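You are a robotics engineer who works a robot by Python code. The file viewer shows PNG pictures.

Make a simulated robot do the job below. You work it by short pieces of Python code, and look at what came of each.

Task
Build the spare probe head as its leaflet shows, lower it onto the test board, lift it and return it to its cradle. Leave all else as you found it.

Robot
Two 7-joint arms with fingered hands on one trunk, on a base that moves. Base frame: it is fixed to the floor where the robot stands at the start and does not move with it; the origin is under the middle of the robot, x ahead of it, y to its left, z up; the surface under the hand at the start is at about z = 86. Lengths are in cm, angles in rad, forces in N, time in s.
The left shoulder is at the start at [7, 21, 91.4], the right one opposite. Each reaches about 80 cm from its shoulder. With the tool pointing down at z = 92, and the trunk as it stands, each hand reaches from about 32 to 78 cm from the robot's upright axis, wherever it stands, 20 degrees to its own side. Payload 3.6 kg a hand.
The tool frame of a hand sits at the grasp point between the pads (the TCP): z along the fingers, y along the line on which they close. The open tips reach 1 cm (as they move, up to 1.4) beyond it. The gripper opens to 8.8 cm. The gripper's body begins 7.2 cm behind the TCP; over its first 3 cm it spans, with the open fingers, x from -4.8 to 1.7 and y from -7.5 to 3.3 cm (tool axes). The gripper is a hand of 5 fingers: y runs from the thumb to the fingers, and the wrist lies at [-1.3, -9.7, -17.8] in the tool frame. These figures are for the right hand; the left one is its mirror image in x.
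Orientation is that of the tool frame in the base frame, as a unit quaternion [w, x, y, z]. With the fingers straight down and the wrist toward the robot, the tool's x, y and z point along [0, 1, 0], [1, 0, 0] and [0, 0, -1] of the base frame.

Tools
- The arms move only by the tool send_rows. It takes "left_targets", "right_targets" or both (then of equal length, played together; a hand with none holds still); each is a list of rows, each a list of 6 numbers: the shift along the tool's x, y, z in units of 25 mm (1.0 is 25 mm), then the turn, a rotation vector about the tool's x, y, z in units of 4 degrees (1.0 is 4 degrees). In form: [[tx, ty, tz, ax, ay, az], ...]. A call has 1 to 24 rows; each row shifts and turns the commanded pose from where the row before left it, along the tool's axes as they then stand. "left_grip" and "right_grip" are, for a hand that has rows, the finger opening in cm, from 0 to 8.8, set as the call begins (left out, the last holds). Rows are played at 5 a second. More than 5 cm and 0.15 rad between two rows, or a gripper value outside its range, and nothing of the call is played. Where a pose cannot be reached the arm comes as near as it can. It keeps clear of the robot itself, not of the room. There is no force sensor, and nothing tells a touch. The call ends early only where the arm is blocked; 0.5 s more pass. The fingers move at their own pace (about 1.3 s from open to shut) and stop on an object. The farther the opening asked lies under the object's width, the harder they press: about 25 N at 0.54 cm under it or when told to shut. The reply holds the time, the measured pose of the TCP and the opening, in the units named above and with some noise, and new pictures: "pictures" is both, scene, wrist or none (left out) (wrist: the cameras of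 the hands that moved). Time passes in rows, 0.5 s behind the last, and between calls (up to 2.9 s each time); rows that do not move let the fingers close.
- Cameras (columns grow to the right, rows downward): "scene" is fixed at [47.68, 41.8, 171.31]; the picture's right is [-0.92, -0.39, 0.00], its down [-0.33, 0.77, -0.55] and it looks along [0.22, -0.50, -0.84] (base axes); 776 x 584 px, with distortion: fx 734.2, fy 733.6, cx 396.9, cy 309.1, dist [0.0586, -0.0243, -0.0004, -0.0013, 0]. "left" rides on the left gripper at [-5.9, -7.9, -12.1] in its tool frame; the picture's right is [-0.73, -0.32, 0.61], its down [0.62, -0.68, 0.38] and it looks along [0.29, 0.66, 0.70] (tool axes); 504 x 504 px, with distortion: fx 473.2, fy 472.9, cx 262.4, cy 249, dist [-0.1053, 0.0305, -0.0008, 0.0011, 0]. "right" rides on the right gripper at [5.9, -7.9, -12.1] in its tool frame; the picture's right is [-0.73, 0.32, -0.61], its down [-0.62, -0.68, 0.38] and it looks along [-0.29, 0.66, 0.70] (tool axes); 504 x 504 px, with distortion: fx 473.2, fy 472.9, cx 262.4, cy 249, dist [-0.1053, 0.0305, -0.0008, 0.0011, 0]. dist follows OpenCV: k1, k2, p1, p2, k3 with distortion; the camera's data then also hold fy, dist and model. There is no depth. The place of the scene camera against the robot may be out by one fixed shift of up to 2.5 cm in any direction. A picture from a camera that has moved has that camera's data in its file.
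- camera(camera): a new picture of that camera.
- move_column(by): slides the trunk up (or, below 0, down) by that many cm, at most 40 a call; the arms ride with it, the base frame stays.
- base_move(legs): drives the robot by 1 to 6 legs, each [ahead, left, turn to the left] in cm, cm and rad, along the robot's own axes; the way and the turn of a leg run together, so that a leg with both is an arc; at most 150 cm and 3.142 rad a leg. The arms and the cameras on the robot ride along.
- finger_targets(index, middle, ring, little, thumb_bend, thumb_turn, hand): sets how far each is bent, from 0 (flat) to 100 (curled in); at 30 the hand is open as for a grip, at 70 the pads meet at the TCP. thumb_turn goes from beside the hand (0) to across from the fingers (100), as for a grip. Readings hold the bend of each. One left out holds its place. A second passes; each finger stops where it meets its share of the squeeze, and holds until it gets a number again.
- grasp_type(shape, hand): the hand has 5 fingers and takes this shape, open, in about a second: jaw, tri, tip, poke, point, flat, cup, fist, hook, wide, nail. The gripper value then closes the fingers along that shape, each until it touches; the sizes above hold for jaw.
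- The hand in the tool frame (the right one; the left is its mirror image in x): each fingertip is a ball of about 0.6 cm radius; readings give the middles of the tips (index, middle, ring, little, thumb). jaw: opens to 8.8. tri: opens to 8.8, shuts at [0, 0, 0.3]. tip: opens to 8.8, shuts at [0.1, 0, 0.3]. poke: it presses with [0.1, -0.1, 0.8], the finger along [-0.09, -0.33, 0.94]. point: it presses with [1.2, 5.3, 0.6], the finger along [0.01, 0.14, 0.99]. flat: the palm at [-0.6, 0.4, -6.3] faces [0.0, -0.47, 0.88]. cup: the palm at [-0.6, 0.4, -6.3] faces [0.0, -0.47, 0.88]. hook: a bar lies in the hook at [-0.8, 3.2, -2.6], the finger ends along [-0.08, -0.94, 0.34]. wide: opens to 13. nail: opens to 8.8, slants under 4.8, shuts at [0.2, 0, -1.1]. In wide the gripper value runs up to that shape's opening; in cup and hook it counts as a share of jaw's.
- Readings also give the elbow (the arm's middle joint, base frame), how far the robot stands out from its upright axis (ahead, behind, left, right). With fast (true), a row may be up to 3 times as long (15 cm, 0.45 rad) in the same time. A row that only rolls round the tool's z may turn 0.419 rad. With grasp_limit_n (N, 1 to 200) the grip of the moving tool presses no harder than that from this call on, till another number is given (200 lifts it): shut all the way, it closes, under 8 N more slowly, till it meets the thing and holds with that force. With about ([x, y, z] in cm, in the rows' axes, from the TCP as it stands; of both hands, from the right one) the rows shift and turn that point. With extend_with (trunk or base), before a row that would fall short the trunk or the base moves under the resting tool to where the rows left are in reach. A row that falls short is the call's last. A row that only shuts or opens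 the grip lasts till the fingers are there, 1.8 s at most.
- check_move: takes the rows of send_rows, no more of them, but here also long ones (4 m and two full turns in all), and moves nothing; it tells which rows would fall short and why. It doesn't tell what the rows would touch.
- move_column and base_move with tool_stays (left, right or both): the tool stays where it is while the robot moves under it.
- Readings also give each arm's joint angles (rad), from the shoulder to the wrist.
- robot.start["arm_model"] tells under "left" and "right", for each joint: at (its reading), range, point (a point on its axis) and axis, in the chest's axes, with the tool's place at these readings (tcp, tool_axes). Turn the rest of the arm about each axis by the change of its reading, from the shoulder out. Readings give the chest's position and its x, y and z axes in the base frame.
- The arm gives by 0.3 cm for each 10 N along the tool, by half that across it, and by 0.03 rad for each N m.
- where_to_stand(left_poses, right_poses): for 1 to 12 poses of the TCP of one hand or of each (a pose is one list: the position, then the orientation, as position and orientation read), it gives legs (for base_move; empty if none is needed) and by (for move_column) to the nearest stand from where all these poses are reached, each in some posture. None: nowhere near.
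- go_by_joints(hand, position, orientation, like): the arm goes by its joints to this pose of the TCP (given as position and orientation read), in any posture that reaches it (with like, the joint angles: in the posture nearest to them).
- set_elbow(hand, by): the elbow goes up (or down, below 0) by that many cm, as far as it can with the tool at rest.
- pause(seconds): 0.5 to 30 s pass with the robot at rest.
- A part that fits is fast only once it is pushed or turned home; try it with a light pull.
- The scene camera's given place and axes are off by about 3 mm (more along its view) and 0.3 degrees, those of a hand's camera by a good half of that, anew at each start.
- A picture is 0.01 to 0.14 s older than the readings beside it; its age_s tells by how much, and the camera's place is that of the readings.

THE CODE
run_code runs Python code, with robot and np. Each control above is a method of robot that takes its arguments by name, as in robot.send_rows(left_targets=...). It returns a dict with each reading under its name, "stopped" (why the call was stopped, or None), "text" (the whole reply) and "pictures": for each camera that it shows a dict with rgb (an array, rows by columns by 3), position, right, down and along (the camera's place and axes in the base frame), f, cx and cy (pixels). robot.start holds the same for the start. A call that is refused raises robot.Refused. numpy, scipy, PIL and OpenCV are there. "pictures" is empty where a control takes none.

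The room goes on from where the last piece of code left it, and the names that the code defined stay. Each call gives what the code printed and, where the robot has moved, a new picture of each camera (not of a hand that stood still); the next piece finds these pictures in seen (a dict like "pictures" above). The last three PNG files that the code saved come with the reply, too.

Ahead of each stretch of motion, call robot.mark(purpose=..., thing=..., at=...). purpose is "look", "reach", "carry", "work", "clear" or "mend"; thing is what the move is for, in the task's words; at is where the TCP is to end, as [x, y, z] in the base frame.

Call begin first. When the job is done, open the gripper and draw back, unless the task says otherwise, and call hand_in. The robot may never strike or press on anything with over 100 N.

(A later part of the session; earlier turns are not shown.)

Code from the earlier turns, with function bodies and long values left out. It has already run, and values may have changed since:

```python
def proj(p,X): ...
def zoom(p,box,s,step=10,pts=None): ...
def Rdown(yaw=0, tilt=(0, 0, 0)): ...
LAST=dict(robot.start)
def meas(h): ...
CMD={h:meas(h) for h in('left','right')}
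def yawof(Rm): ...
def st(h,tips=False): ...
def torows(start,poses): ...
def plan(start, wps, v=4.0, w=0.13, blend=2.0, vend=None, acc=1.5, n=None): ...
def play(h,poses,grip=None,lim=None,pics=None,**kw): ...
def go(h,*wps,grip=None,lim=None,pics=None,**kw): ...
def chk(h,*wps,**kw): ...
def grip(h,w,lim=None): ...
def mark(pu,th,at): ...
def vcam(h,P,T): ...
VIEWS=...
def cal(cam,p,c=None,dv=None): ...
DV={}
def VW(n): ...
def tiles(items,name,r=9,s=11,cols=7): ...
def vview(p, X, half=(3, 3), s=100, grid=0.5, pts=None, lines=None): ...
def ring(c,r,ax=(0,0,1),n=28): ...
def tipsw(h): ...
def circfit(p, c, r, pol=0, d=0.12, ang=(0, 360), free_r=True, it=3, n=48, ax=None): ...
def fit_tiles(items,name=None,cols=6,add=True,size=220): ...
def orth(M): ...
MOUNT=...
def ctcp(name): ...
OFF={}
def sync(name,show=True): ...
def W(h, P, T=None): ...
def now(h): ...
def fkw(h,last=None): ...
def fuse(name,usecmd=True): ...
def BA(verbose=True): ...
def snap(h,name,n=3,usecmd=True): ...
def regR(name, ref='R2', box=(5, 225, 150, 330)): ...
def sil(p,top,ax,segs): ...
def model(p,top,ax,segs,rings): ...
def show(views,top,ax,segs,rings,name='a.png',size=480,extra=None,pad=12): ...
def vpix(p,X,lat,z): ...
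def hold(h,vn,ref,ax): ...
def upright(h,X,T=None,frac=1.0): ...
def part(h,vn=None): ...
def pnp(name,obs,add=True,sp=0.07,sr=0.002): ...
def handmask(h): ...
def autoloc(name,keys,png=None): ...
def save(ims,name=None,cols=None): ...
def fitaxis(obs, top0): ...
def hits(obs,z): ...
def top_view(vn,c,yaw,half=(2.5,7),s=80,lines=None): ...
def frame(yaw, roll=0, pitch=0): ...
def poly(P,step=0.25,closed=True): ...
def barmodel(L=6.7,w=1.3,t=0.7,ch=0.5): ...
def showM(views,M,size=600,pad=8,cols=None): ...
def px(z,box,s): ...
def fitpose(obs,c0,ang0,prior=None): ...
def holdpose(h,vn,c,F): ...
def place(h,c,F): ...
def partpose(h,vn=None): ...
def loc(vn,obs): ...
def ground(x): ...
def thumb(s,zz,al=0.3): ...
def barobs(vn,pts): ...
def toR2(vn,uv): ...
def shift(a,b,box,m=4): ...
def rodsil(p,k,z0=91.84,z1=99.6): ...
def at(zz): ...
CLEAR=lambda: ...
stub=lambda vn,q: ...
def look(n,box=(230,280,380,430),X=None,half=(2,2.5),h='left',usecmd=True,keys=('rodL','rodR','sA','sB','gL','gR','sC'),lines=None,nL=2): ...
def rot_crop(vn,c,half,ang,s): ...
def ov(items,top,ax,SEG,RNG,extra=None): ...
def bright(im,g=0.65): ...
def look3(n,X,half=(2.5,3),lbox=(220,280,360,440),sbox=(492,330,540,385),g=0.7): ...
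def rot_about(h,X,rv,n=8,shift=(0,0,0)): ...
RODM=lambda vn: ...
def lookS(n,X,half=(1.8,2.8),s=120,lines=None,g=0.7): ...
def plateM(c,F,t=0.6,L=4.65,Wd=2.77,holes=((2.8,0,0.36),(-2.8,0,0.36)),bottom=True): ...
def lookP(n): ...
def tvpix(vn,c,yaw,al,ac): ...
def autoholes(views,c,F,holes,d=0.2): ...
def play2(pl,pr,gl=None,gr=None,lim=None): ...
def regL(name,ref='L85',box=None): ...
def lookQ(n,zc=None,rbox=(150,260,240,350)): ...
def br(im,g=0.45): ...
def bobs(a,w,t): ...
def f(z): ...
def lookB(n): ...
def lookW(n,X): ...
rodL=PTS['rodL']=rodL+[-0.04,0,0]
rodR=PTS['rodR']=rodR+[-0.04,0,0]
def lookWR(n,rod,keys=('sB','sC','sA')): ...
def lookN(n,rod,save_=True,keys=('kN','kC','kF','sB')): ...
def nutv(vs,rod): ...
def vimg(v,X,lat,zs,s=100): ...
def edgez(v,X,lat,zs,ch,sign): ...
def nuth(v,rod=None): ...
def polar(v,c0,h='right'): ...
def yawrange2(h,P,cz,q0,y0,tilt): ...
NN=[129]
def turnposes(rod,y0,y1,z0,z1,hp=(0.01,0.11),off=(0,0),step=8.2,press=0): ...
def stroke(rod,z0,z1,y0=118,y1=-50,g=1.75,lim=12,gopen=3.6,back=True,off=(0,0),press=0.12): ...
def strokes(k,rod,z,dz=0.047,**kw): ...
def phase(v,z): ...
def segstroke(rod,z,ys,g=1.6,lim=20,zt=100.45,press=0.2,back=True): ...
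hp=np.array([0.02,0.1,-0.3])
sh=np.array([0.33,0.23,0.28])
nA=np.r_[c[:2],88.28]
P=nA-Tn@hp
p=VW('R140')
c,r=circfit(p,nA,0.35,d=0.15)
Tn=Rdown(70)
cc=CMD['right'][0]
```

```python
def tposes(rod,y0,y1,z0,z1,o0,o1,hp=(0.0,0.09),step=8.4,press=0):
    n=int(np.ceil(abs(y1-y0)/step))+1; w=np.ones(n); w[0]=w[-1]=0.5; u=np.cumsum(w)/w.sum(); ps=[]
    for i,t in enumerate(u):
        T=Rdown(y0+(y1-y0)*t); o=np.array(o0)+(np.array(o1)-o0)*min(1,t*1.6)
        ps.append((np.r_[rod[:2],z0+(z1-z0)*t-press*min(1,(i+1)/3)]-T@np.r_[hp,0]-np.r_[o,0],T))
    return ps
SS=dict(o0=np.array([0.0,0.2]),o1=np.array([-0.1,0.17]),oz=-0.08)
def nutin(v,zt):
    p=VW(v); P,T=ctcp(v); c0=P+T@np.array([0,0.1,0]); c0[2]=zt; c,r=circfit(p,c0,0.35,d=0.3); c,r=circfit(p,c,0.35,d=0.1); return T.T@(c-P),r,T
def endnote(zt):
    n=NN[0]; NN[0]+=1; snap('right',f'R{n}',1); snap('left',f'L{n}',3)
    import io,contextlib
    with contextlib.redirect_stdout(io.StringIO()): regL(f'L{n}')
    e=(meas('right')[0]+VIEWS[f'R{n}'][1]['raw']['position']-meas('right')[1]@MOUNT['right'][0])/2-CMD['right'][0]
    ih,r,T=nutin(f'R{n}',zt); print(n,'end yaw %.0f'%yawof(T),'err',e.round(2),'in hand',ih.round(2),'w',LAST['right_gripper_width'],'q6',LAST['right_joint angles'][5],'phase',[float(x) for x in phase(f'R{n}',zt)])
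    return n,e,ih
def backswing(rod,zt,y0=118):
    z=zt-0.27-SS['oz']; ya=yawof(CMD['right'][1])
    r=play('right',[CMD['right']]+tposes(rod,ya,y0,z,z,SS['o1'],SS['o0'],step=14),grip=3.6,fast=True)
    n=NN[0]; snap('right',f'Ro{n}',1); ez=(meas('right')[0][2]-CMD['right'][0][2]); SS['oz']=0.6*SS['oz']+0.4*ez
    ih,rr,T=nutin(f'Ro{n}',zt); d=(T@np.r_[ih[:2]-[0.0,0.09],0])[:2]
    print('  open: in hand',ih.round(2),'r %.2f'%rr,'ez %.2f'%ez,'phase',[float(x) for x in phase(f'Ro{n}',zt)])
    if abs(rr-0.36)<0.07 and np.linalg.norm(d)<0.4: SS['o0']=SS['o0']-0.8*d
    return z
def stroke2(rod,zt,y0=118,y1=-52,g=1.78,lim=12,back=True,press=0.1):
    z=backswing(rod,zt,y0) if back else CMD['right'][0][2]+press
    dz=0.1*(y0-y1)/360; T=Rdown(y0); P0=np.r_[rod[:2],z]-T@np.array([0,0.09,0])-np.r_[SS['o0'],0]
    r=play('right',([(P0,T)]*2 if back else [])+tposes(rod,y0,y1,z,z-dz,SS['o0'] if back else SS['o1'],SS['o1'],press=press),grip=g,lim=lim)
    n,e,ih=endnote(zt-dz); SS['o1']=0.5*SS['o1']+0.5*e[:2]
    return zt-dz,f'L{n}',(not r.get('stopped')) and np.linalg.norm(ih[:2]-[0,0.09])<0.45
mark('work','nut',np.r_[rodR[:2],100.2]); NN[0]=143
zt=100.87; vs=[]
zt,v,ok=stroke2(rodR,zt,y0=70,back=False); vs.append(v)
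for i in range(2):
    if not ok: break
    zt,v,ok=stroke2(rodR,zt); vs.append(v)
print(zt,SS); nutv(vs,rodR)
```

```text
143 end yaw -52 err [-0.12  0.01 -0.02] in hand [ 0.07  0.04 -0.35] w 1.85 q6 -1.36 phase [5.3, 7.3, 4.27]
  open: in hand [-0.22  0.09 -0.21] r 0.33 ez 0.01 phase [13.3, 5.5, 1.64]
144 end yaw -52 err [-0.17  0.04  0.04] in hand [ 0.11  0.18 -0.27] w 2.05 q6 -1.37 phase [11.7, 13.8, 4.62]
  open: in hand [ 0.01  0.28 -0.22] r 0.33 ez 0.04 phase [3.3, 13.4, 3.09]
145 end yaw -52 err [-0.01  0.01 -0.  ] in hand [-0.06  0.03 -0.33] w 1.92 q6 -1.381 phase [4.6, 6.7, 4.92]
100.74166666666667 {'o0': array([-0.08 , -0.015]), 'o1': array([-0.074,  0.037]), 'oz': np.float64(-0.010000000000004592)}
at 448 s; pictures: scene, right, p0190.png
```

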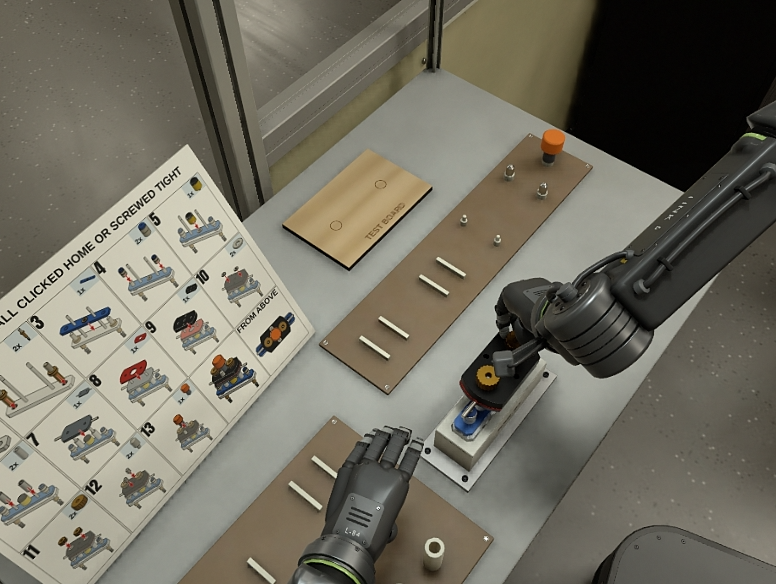

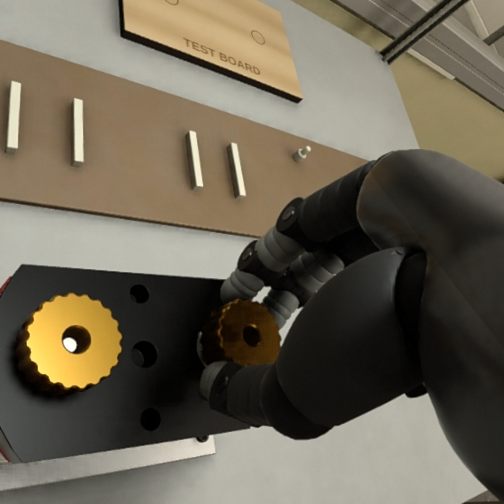

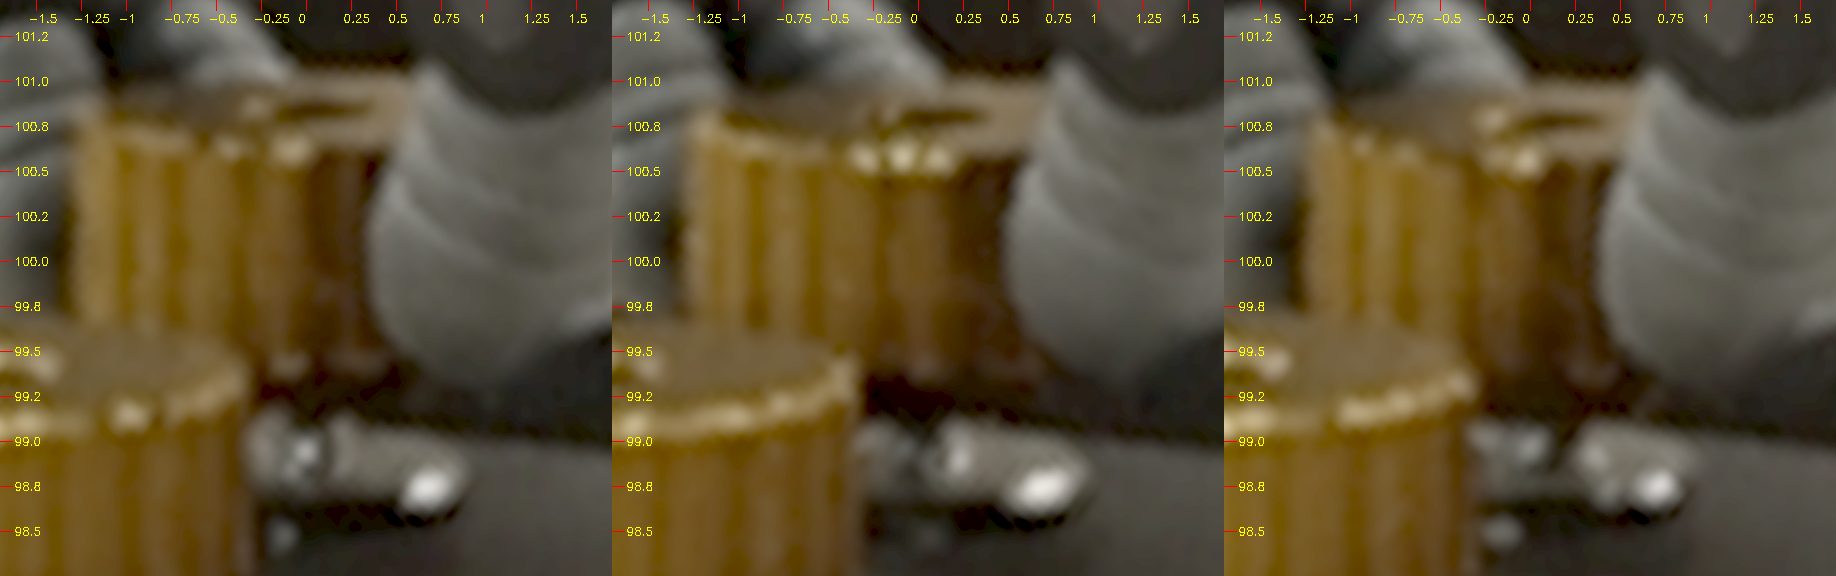

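```python
zt=100.77; vs=[]
for i in range(5):
    zt,v,ok=stroke2(rodR,zt); vs.append(v)
    if not ok: break
print(zt,SS); nutv(vs[-3:],rodR)
```

```text
open: in hand [ 0.08  0.04 -0.15] r 0.33 ez 0.16 phase [14.3, 6.2, 1.24]
146 end yaw -52 err [-0.21 -0.07  0.14] in hand [ 0.03  0.03 -0.27] w 1.98 q6 -1.379 phase [17.8, 1.8, 4.51]
  open: in hand [-0.05  0.07 -0.16] r 0.33 ez 0.31 phase [7.7, 17.9, 1.24]
147 end yaw -52 err [-0.09 -0.03  0.14] in hand [-0.02  0.03 -0.34] w 2.02 q6 -1.384 phase [15.7, 17.7, 4.65]
  open: in hand [ 0.07  0.01 -0.36] r 0.32 ez 0.10 phase [4.4, 14.5, 1.63]
148 end yaw -52 err [-0.15  0.01  0.28] in hand [-0.01  0.14 -0.35] w 2.14 q6 -1.395 phase [11.5, 13.3, 5.05]
  open: in hand [-0.09  0.13 -0.36] r 0.32 ez 0.07 phase [2.0, 12.1, 2.99]
149 end yaw -52 err [-0.2  -0.01  0.22] in hand [ 0.03  0.1  -0.36] w 2.07 q6 -1.388 phase [6.6, 8.4, 4.31]
  open: in hand [ 0.04  0.06 -0.3 ] r 0.33 ez 0.15 phase [14.2, 6.3, 1.65]
150 end yaw -52 err [-0.21 -0.02  0.24] in hand [-0.03  0.08 -0.33] w 2.15 q6 -1.391 phase [3.0, 4.6, 4.25]
100.53388888888891 {'o0': array([-0.107,  0.104]), 'o1': array([-0.189, -0.013]), 'oz': np.float64(0.12288888888886376)}
at 500 s; pictures: scene, p0191.png
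```

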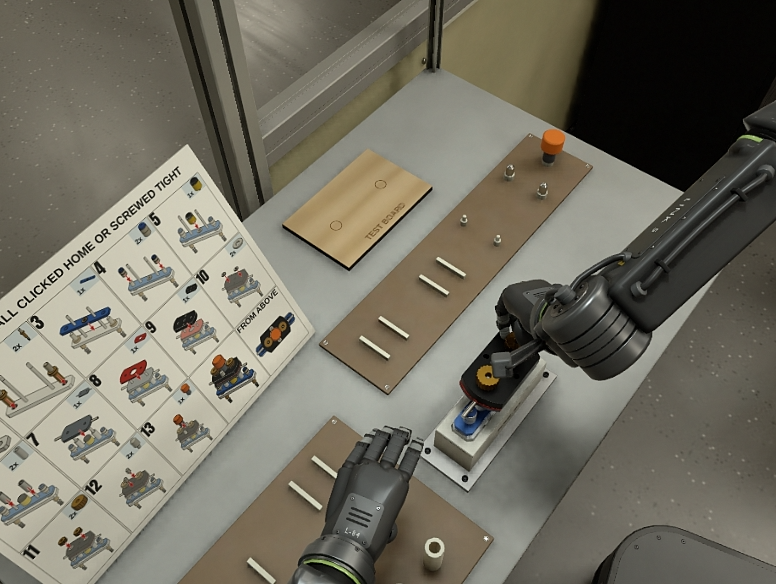

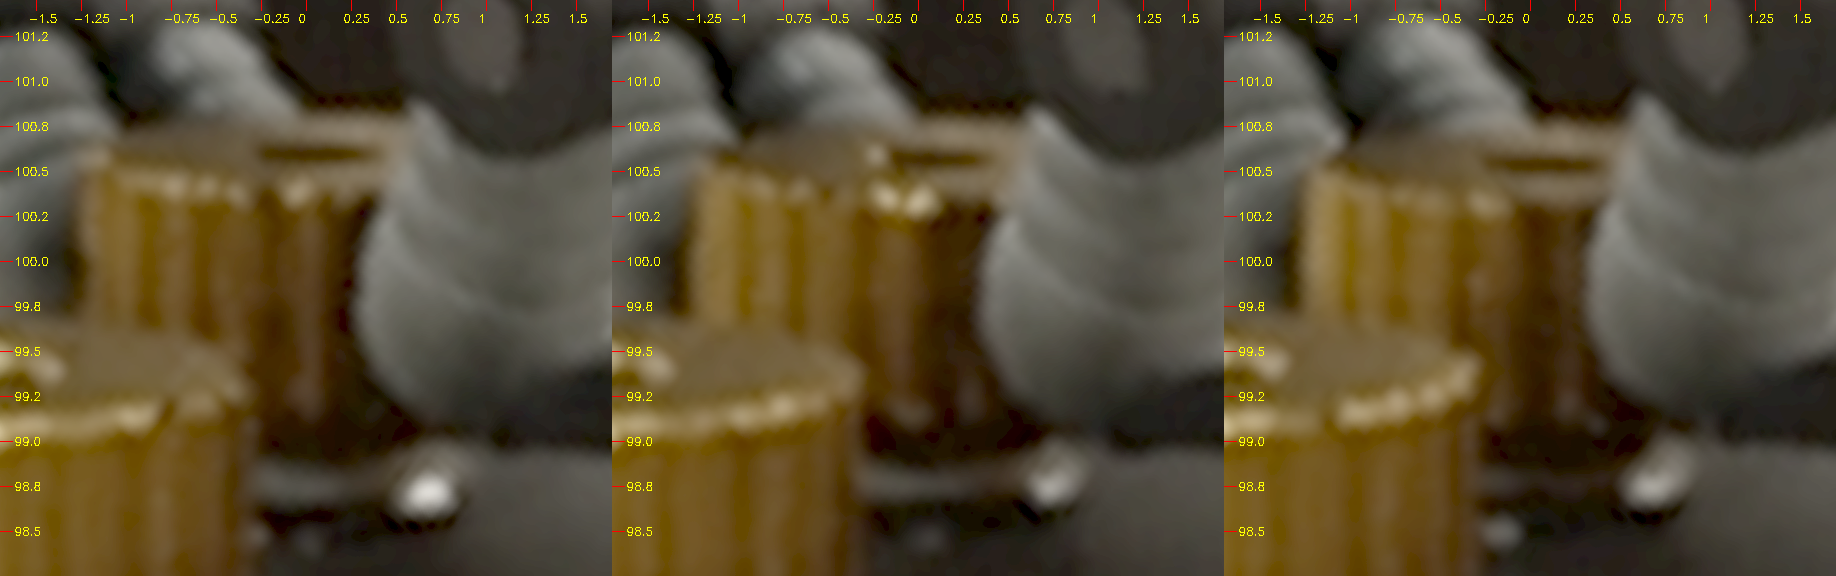

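```python
def segs(rod,zt,ys,g=1.78,lim=12,press=0.1,back=True,stop=True):
    if back: z=backswing(rod,zt,ys[0]); ph0=phase(f'Ro{NN[0]}',zt)[0]
    else: z=CMD['right'][0][2]+press; ph0=phase(f'R{NN[0]-1}',zt)[0]
    vs=[]; o=lambda y: SS['o0']+(SS['o1']-SS['o0'])*min(1,(118-y)/170*1.6)
    for i in range(len(ys)-1):
        first=(i==0 and back); T=Rdown(ys[0]); P0=np.r_[rod[:2],z]-T@np.array([0,0.09,0])-np.r_[SS['o0'],0]
        if first: play('right',[(P0,T)]*2+tposes(rod,ys[0],ys[1],z,z,SS['o0'],o(ys[1]),press=press),grip=g,lim=lim)
        else: play('right',tposes(rod,ys[i],ys[i+1],z-press,z-press,o(ys[i]),o(ys[i+1])),grip=g if i==0 else None,lim=lim if i==0 else None)
        n,e,ih=endnote(zt); vs.append(f'R{n}'); ph=phase(f'R{n}',zt)[0]; sl=(ph-ph0+3)%18-3; ph0=ph; print('   slip %.1f'%sl)
        if np.linalg.norm(ih[:2]-[0,0.09])>0.4 or (stop and i>0 and abs(sl)>3.5): break
    save([polar(v,np.r_[rod[:2],zt]) for v in ([f'Ro{int(vs[0][1:])}'] if back else [])+vs],cols=1); nutv(['L'+v[1:] for v in vs[-3:]],rod)
segs(rodR,100.52,[118,73,28,-17,-52])
```

```text
open: in hand [ 0.05  0.28 -0.21] r 0.33 ez 0.24 phase [11.9, 3.9, 1.99]
151 end yaw 73 err [-0.21 -0.03  0.21] in hand [-0.05  0.09 -0.36] w 2.02 q6 -0.867 phase [12.2, 13.1, 5.04]
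   slip 0.3
152 end yaw 28 err [-0.16 -0.08  0.25] in hand [ 0.03  0.09 -0.33] w 2.0 q6 -0.749 phase [10.8, 2.5, 3.95]
   slip -1.4
153 end yaw -17 err [-0.19 -0.13  0.21] in hand [ 0.15 -0.05 -0.35] w 1.99 q6 -1.14 phase [17.6, 0.2, 5.66]
   slip 6.8
at 511 s; pictures: scene, right, p0192.png, p0193.png
```

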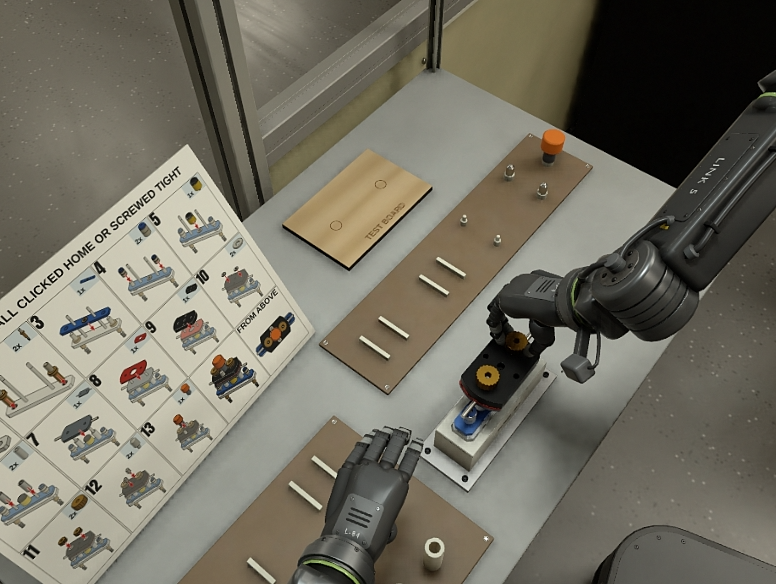

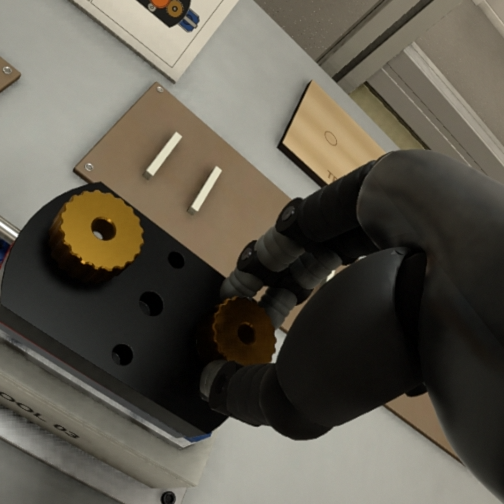

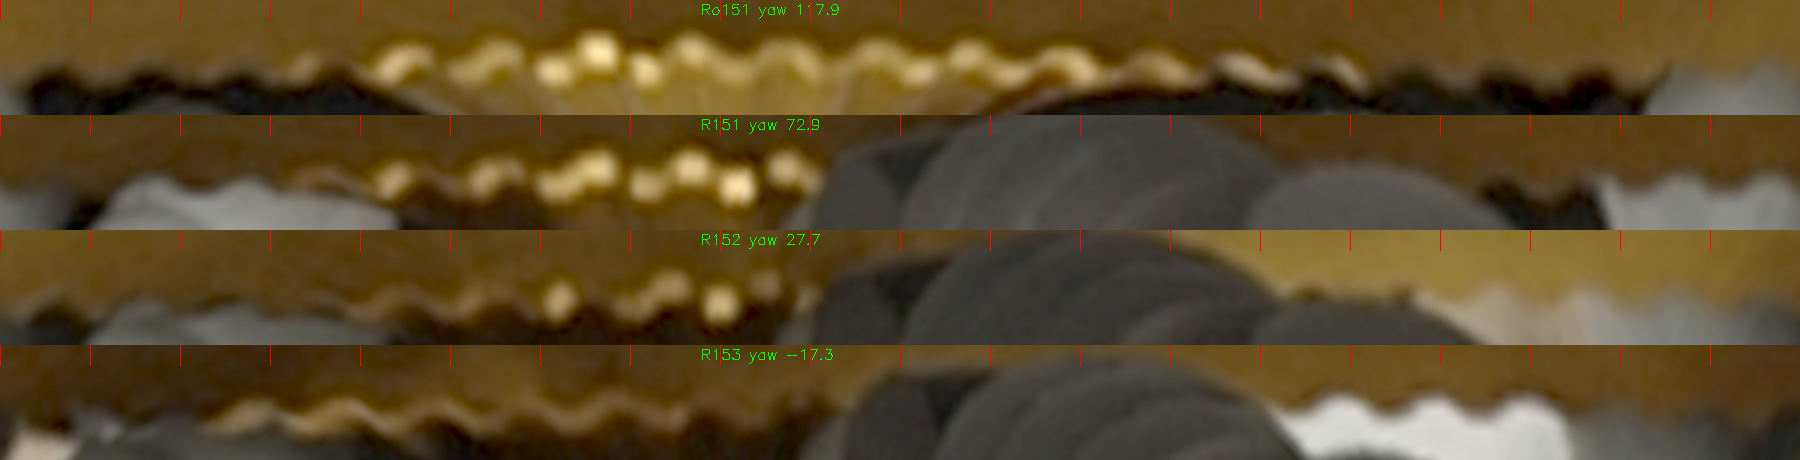

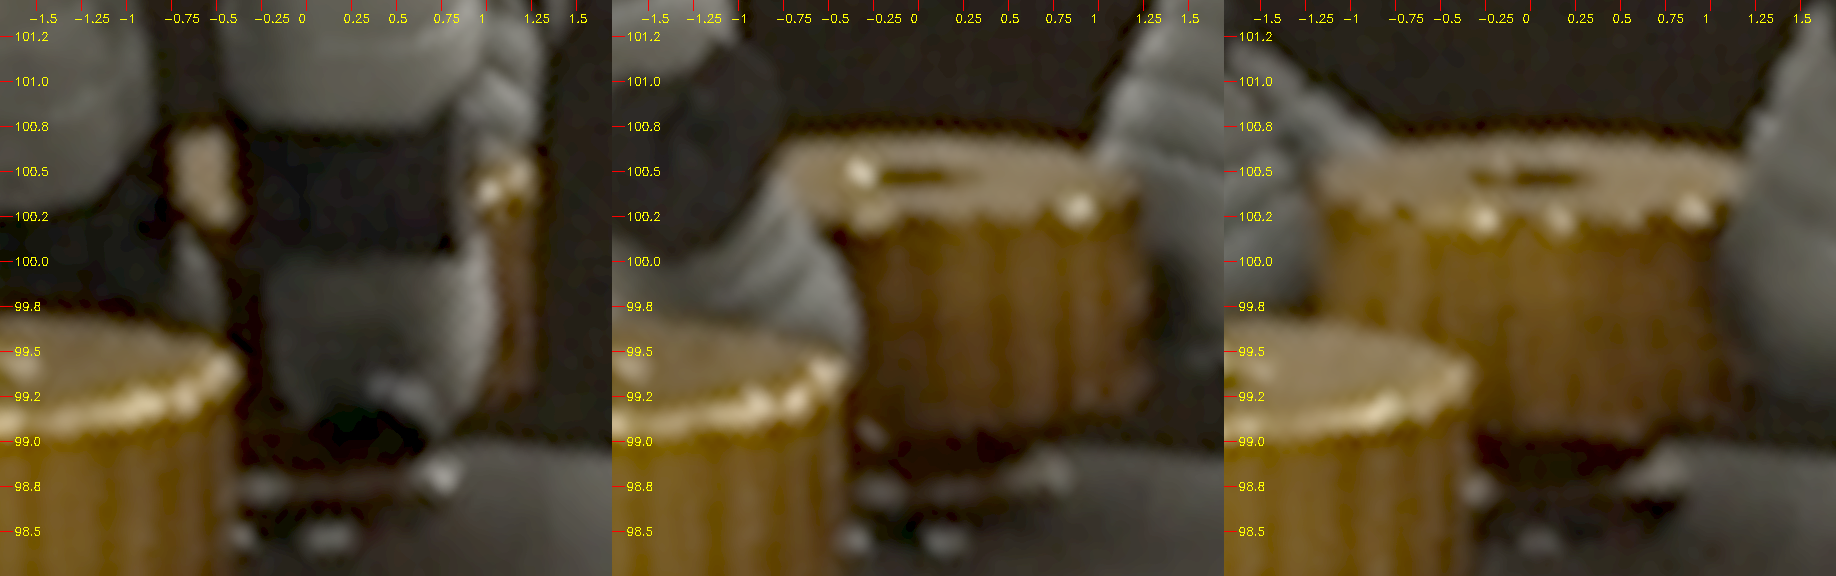

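```python
import inspect
print(SS,NN)
st('right')
st('left')
```

```text
{'o0': array([-0.004, -0.012]), 'o1': array([-0.189, -0.013]), 'oz': np.float64(0.17088888888886655)} [154]
right t 510.9 p [ 50.16  -2.97 100.29] yaw -17.6 err [-0.132 -0.187  0.263] rot [ 0.04 -0.25 -0.57] w 1.99 q [2.447, 0.22, -2.199, 1.885, 1.646, -1.14, 1.812] cz 107.44
left t 510.9 p [ 55.77  17.58 100.65] yaw -88.0 err [-0.03  0.08  0.15] rot [-0.17  0.11 -0.11] w 7.38 q [1.484, 0.913, -1.347, 1.302, 2.662, -1.229, -1.306] cz 107.44
at 511 s; pictures: none, as the robot has not moved
```

```python
snap('right','Rx',3); snap('left','Lx',4); snap('scene','Sx',3)
save([br(VW('Rx')['rgb'],0.6),br(VW('Lx')['rgb'],0.6)],'a.png')
save([VW('Sx')['rgb']],'b.png')
```

```text
at 511 s; pictures: p0194.png, p0195.png
```

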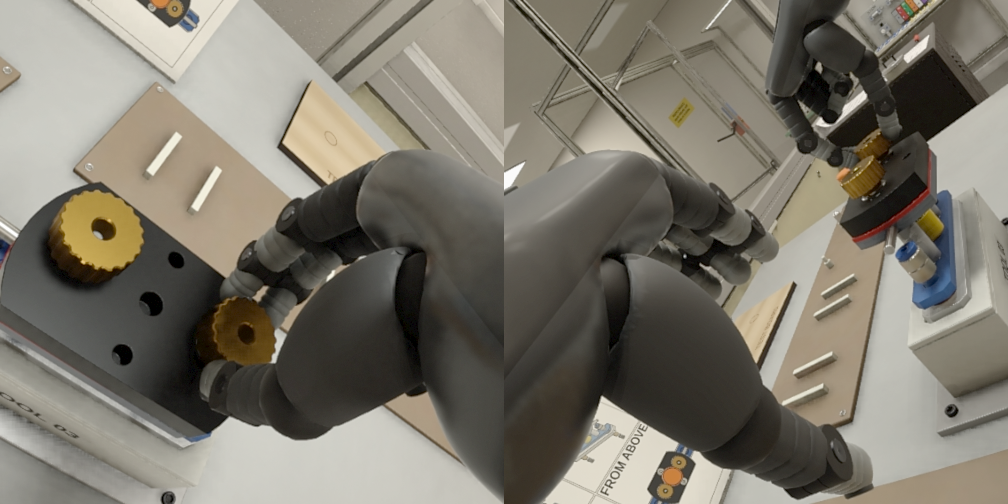

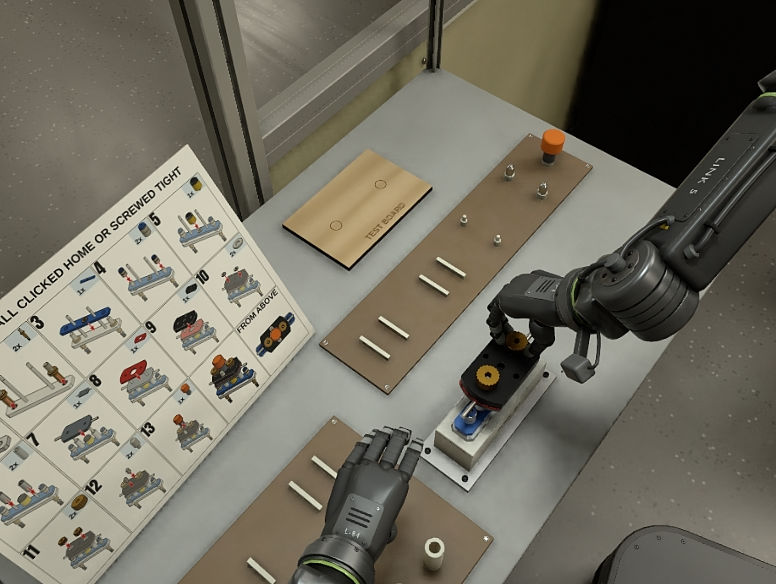

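```python
regL('Lx')
print(phase('Rx',100.46), nutin('Rx',100.46)[:2])
save([br(vview(VW('Lx'),rodL+[0,0,0.0],(2.2,2.0),180,0.25),0.5),br(vview(VW('Lx'),rodR+[0,0,0.0],(2.2,2.0),180,0.25),0.5)])
```

```text
shift -0.18 -0.33 q 0.91
(np.float64(17.4), np.float64(0.1), np.float64(4.81)) (array([ 0.12 , -0.009, -0.292]), np.float64(0.3388468658086802))
at 511 s; pictures: p0196.png
```

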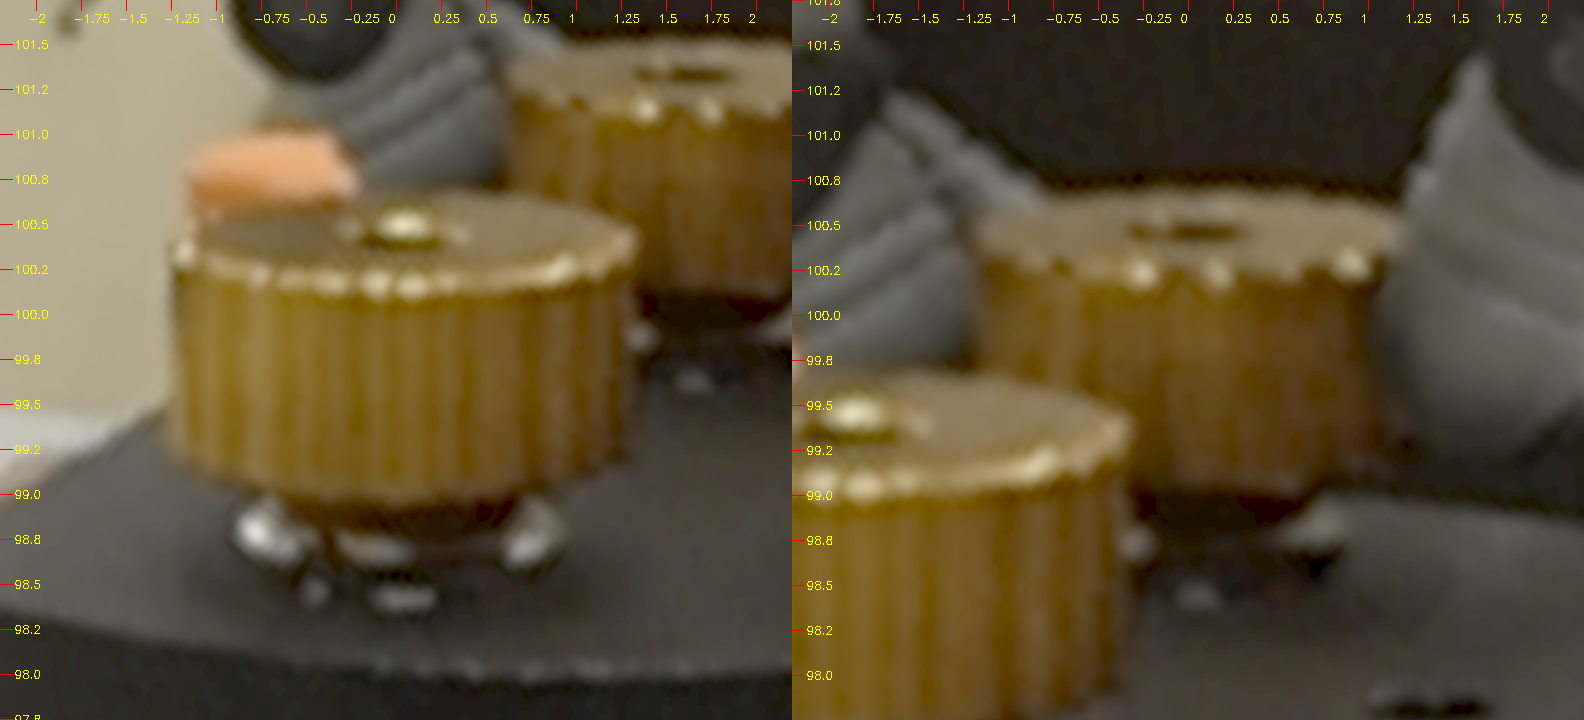

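```python
mark('work','right knurled nut',[50.2,-2.8,100.1])
segs(rodR,100.46,[80,67],g=1.64,lim=18,press=0.05)
st('right',True)
```

```text
open: in hand [ 0.    0.21 -0.26] r 0.33 ez 0.32 phase [8.2, 16.1, 2.76]
154 end yaw 67 err [-0.27 -0.15  0.3 ] in hand [-0.2   0.16 -0.29] w 2.08 q6 -0.86 phase [1.5, 14.4, 4.78]
   slip 11.3
right t 515.7 p [ 50.    -2.97 100.3 ] yaw 66.8 err [-0.254 -0.127  0.331] rot [ 0.16  0.2  -0.18] w 2.08 q [2.049, 0.632, -1.855, 1.778, 2.019, -0.86, -0.117] cz 107.44
  tips [[0.73, 1.43, 0.28], [-0.68, 1.73, 0.32], [-2.04, -0.62, -5.06], [-2.96, -0.71, -5.56], [0.03, -1.59, 0.25]] bend [63.0, 60.0, 99.0, 99.0, 60.0, 100.0]
at 516 s; pictures: scene, right, p0197.png, p0198.png
```

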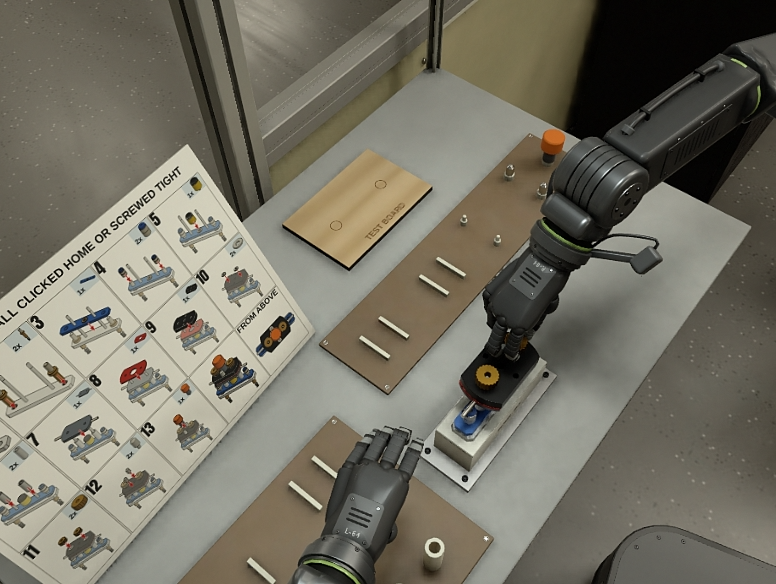

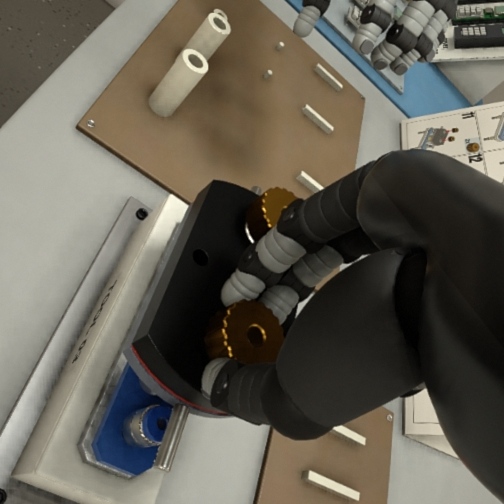

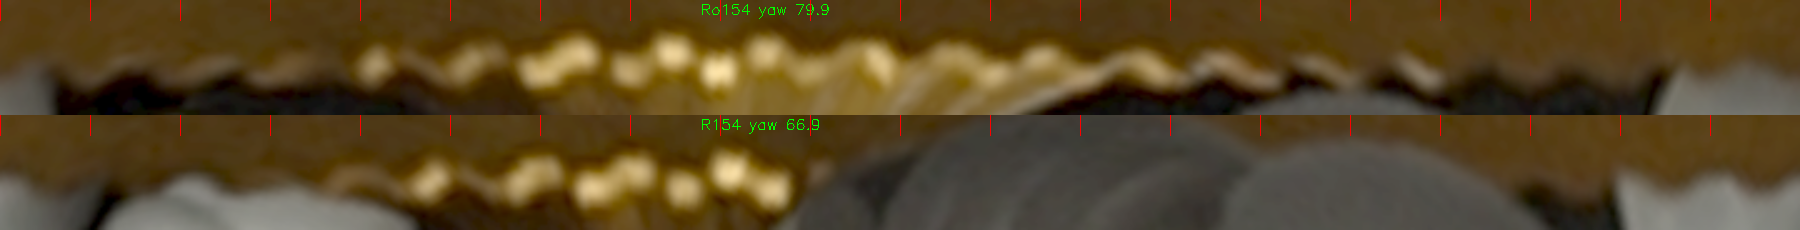

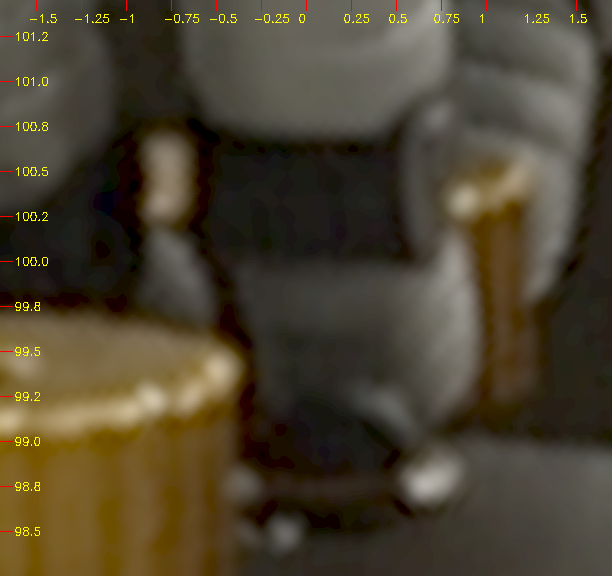

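```python
segs(rodR,100.46,[67,54],g=1.64,lim=18,press=0.05,back=False)
st('right',True)
```

```text
155 end yaw 54 err [-0.24 -0.02  0.26] in hand [-0.23  0.13 -0.32] w 1.85 q6 -0.766 phase [3.9, 3.8, 4.37]
   slip 2.4
right t 516.9 p [ 50.03  -2.84 100.28] yaw 53.7 err [-0.227  0.004  0.311] rot [ 0.04 -0.25 -0.25] w 1.85 q [2.178, 0.606, -1.986, 1.855, 1.883, -0.766, 0.241] cz 107.33
  tips [[0.81, 1.29, 0.32], [-0.68, 1.73, 0.32], [-2.07, -0.44, -5.52], [-3.06, -0.56, -5.92], [0.02, -1.5, 0.25]] bend [63.0, 60.0, 100.0, 100.0, 60.0, 100.0]
at 517 s; pictures: scene, right, p0199.png, p0200.png
```

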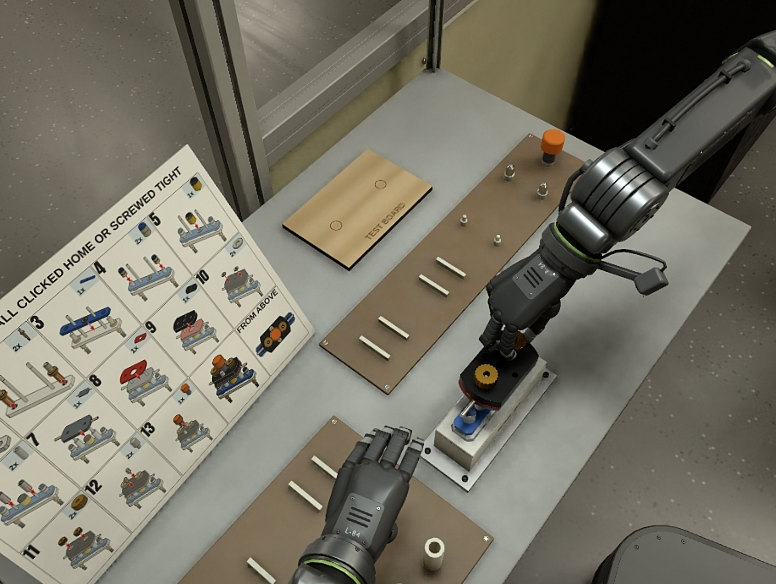

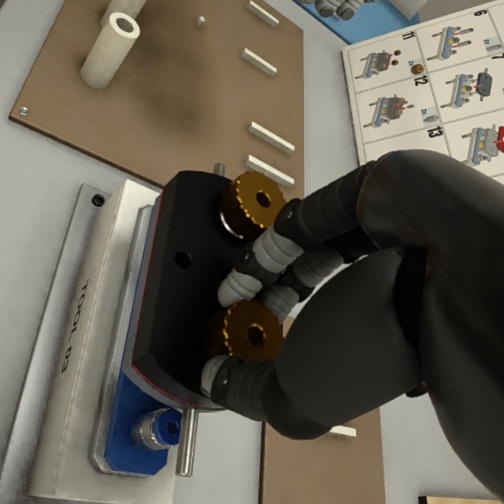

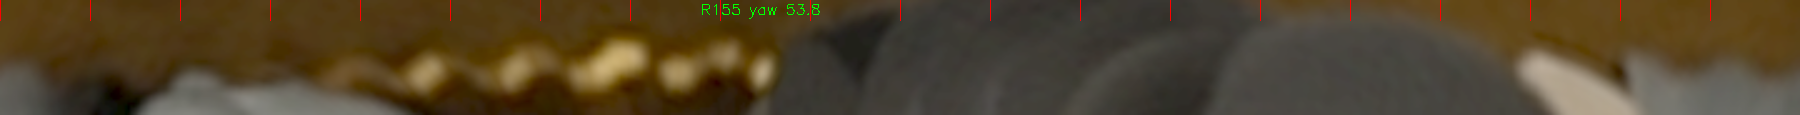

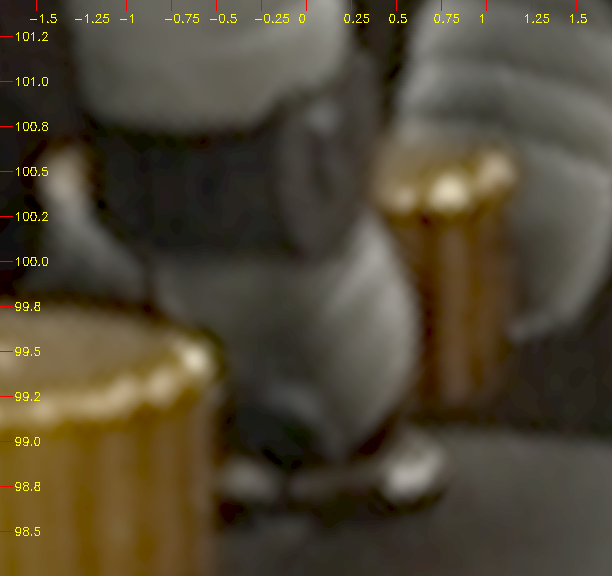

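```python
segs(rodR,100.46,[54,41,28,15],g=1.64,lim=18,press=0.05,back=False)
st('right',True)
```

```text
156 end yaw 41 err [-0.27  0.03  0.24] in hand [-0.23  0.15 -0.34] w 1.98 q6 -0.752 phase [4.0, 8.9, 5.02]
   slip 0.1
157 end yaw 28 err [-0.16  0.02  0.13] in hand [-0.13  0.1  -0.41] w 1.92 q6 -0.78 phase [3.7, 13.6, 4.11]
   slip -0.3
158 end yaw 15 err [-0.27  0.04  0.16] in hand [-0.17  0.15 -0.39] w 2.0 q6 -0.846 phase [3.8, 0.8, 2.9]
   slip 0.1
right t 520.1 p [ 50.08  -2.71 100.07] yaw 15.0 err [-0.206  0.12   0.101] rot [ 0.09 -0.07 -0.05] w 2.0 q [2.412, 0.41, -2.19, 1.965, 1.562, -0.846, 1.285] cz 107.39
  tips [[0.8, 1.41, 0.28], [-0.68, 1.73, 0.32], [-2.07, -0.44, -5.52], [-3.06, -0.56, -5.92], [-0.01, -1.45, 0.19]] bend [63.0, 60.0, 100.0, 100.0, 60.0, 100.0]
at 520 s; pictures: scene, right, p0201.png, p0202.png
```

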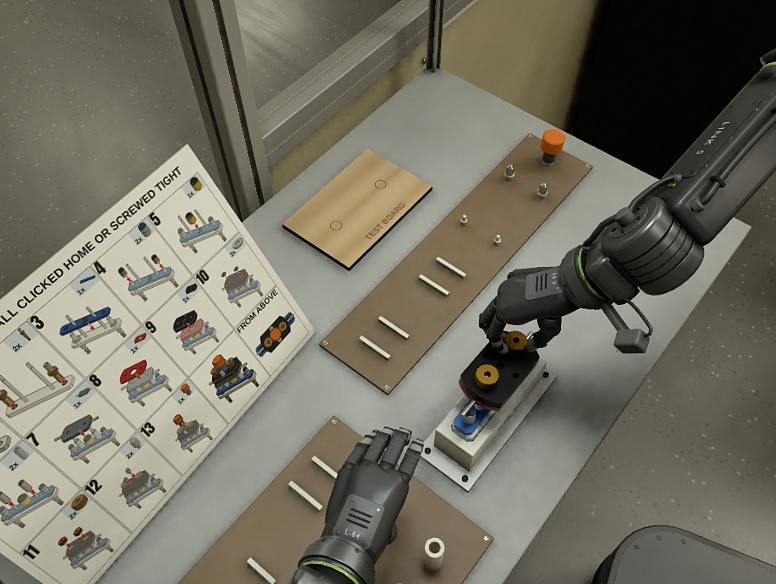

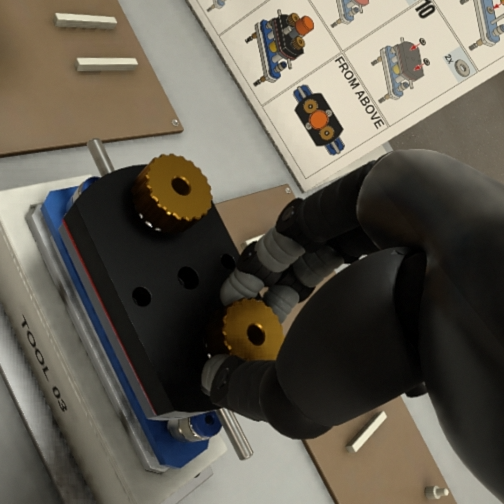

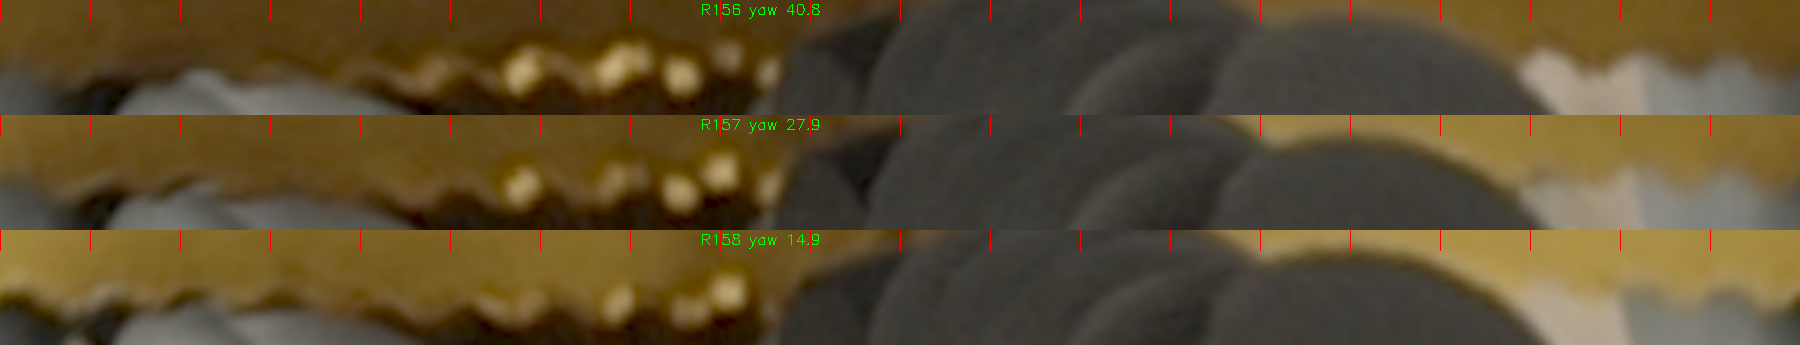

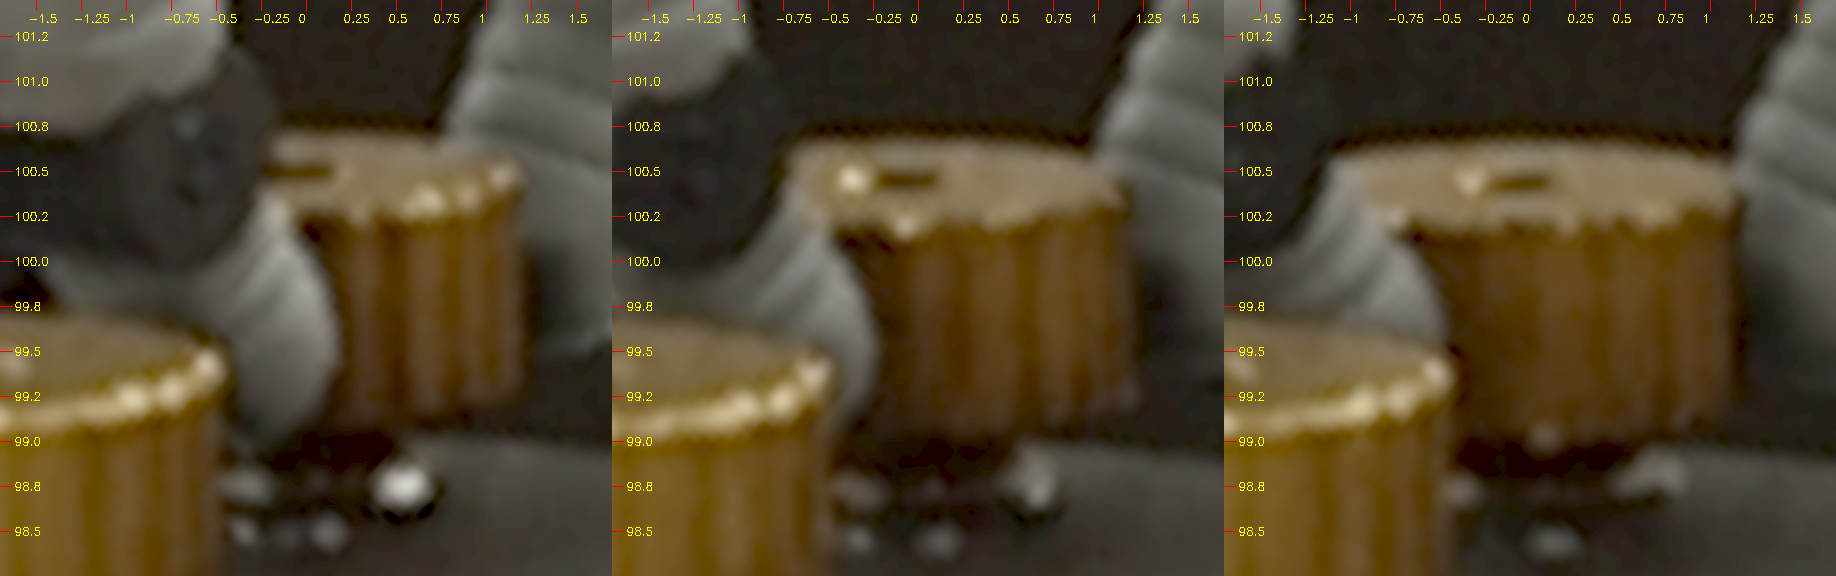

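```python
segs(rodR,100.45,[15,-12],g=1.64,lim=18,press=0.05,back=False)
st('right',True)
```

```text
159 end yaw -12 err [-0.24 -0.03  0.24] in hand [-0.2   0.14 -0.33] w 1.94 q6 -1.063 phase [4.9, 10.9, 3.73]
   slip 1.0
right t 521.7 p [ 50.01  -2.8  100.22] yaw -12.0 err [-0.28  -0.009  0.251] rot [ 0.13 -0.34 -0.02] w 1.94 q [2.466, 0.237, -2.22, 1.909, 1.632, -1.063, 1.738] cz 107.39
  tips [[0.8, 1.41, 0.28], [-0.68, 1.73, 0.32], [-2.07, -0.44, -5.52], [-3.06, -0.56, -5.92], [-0.01, -1.45, 0.19]] bend [63.0, 61.0, 100.0, 100.0, 60.0, 100.0]
at 522 s; pictures: scene, right, p0203.png, p0204.png
```

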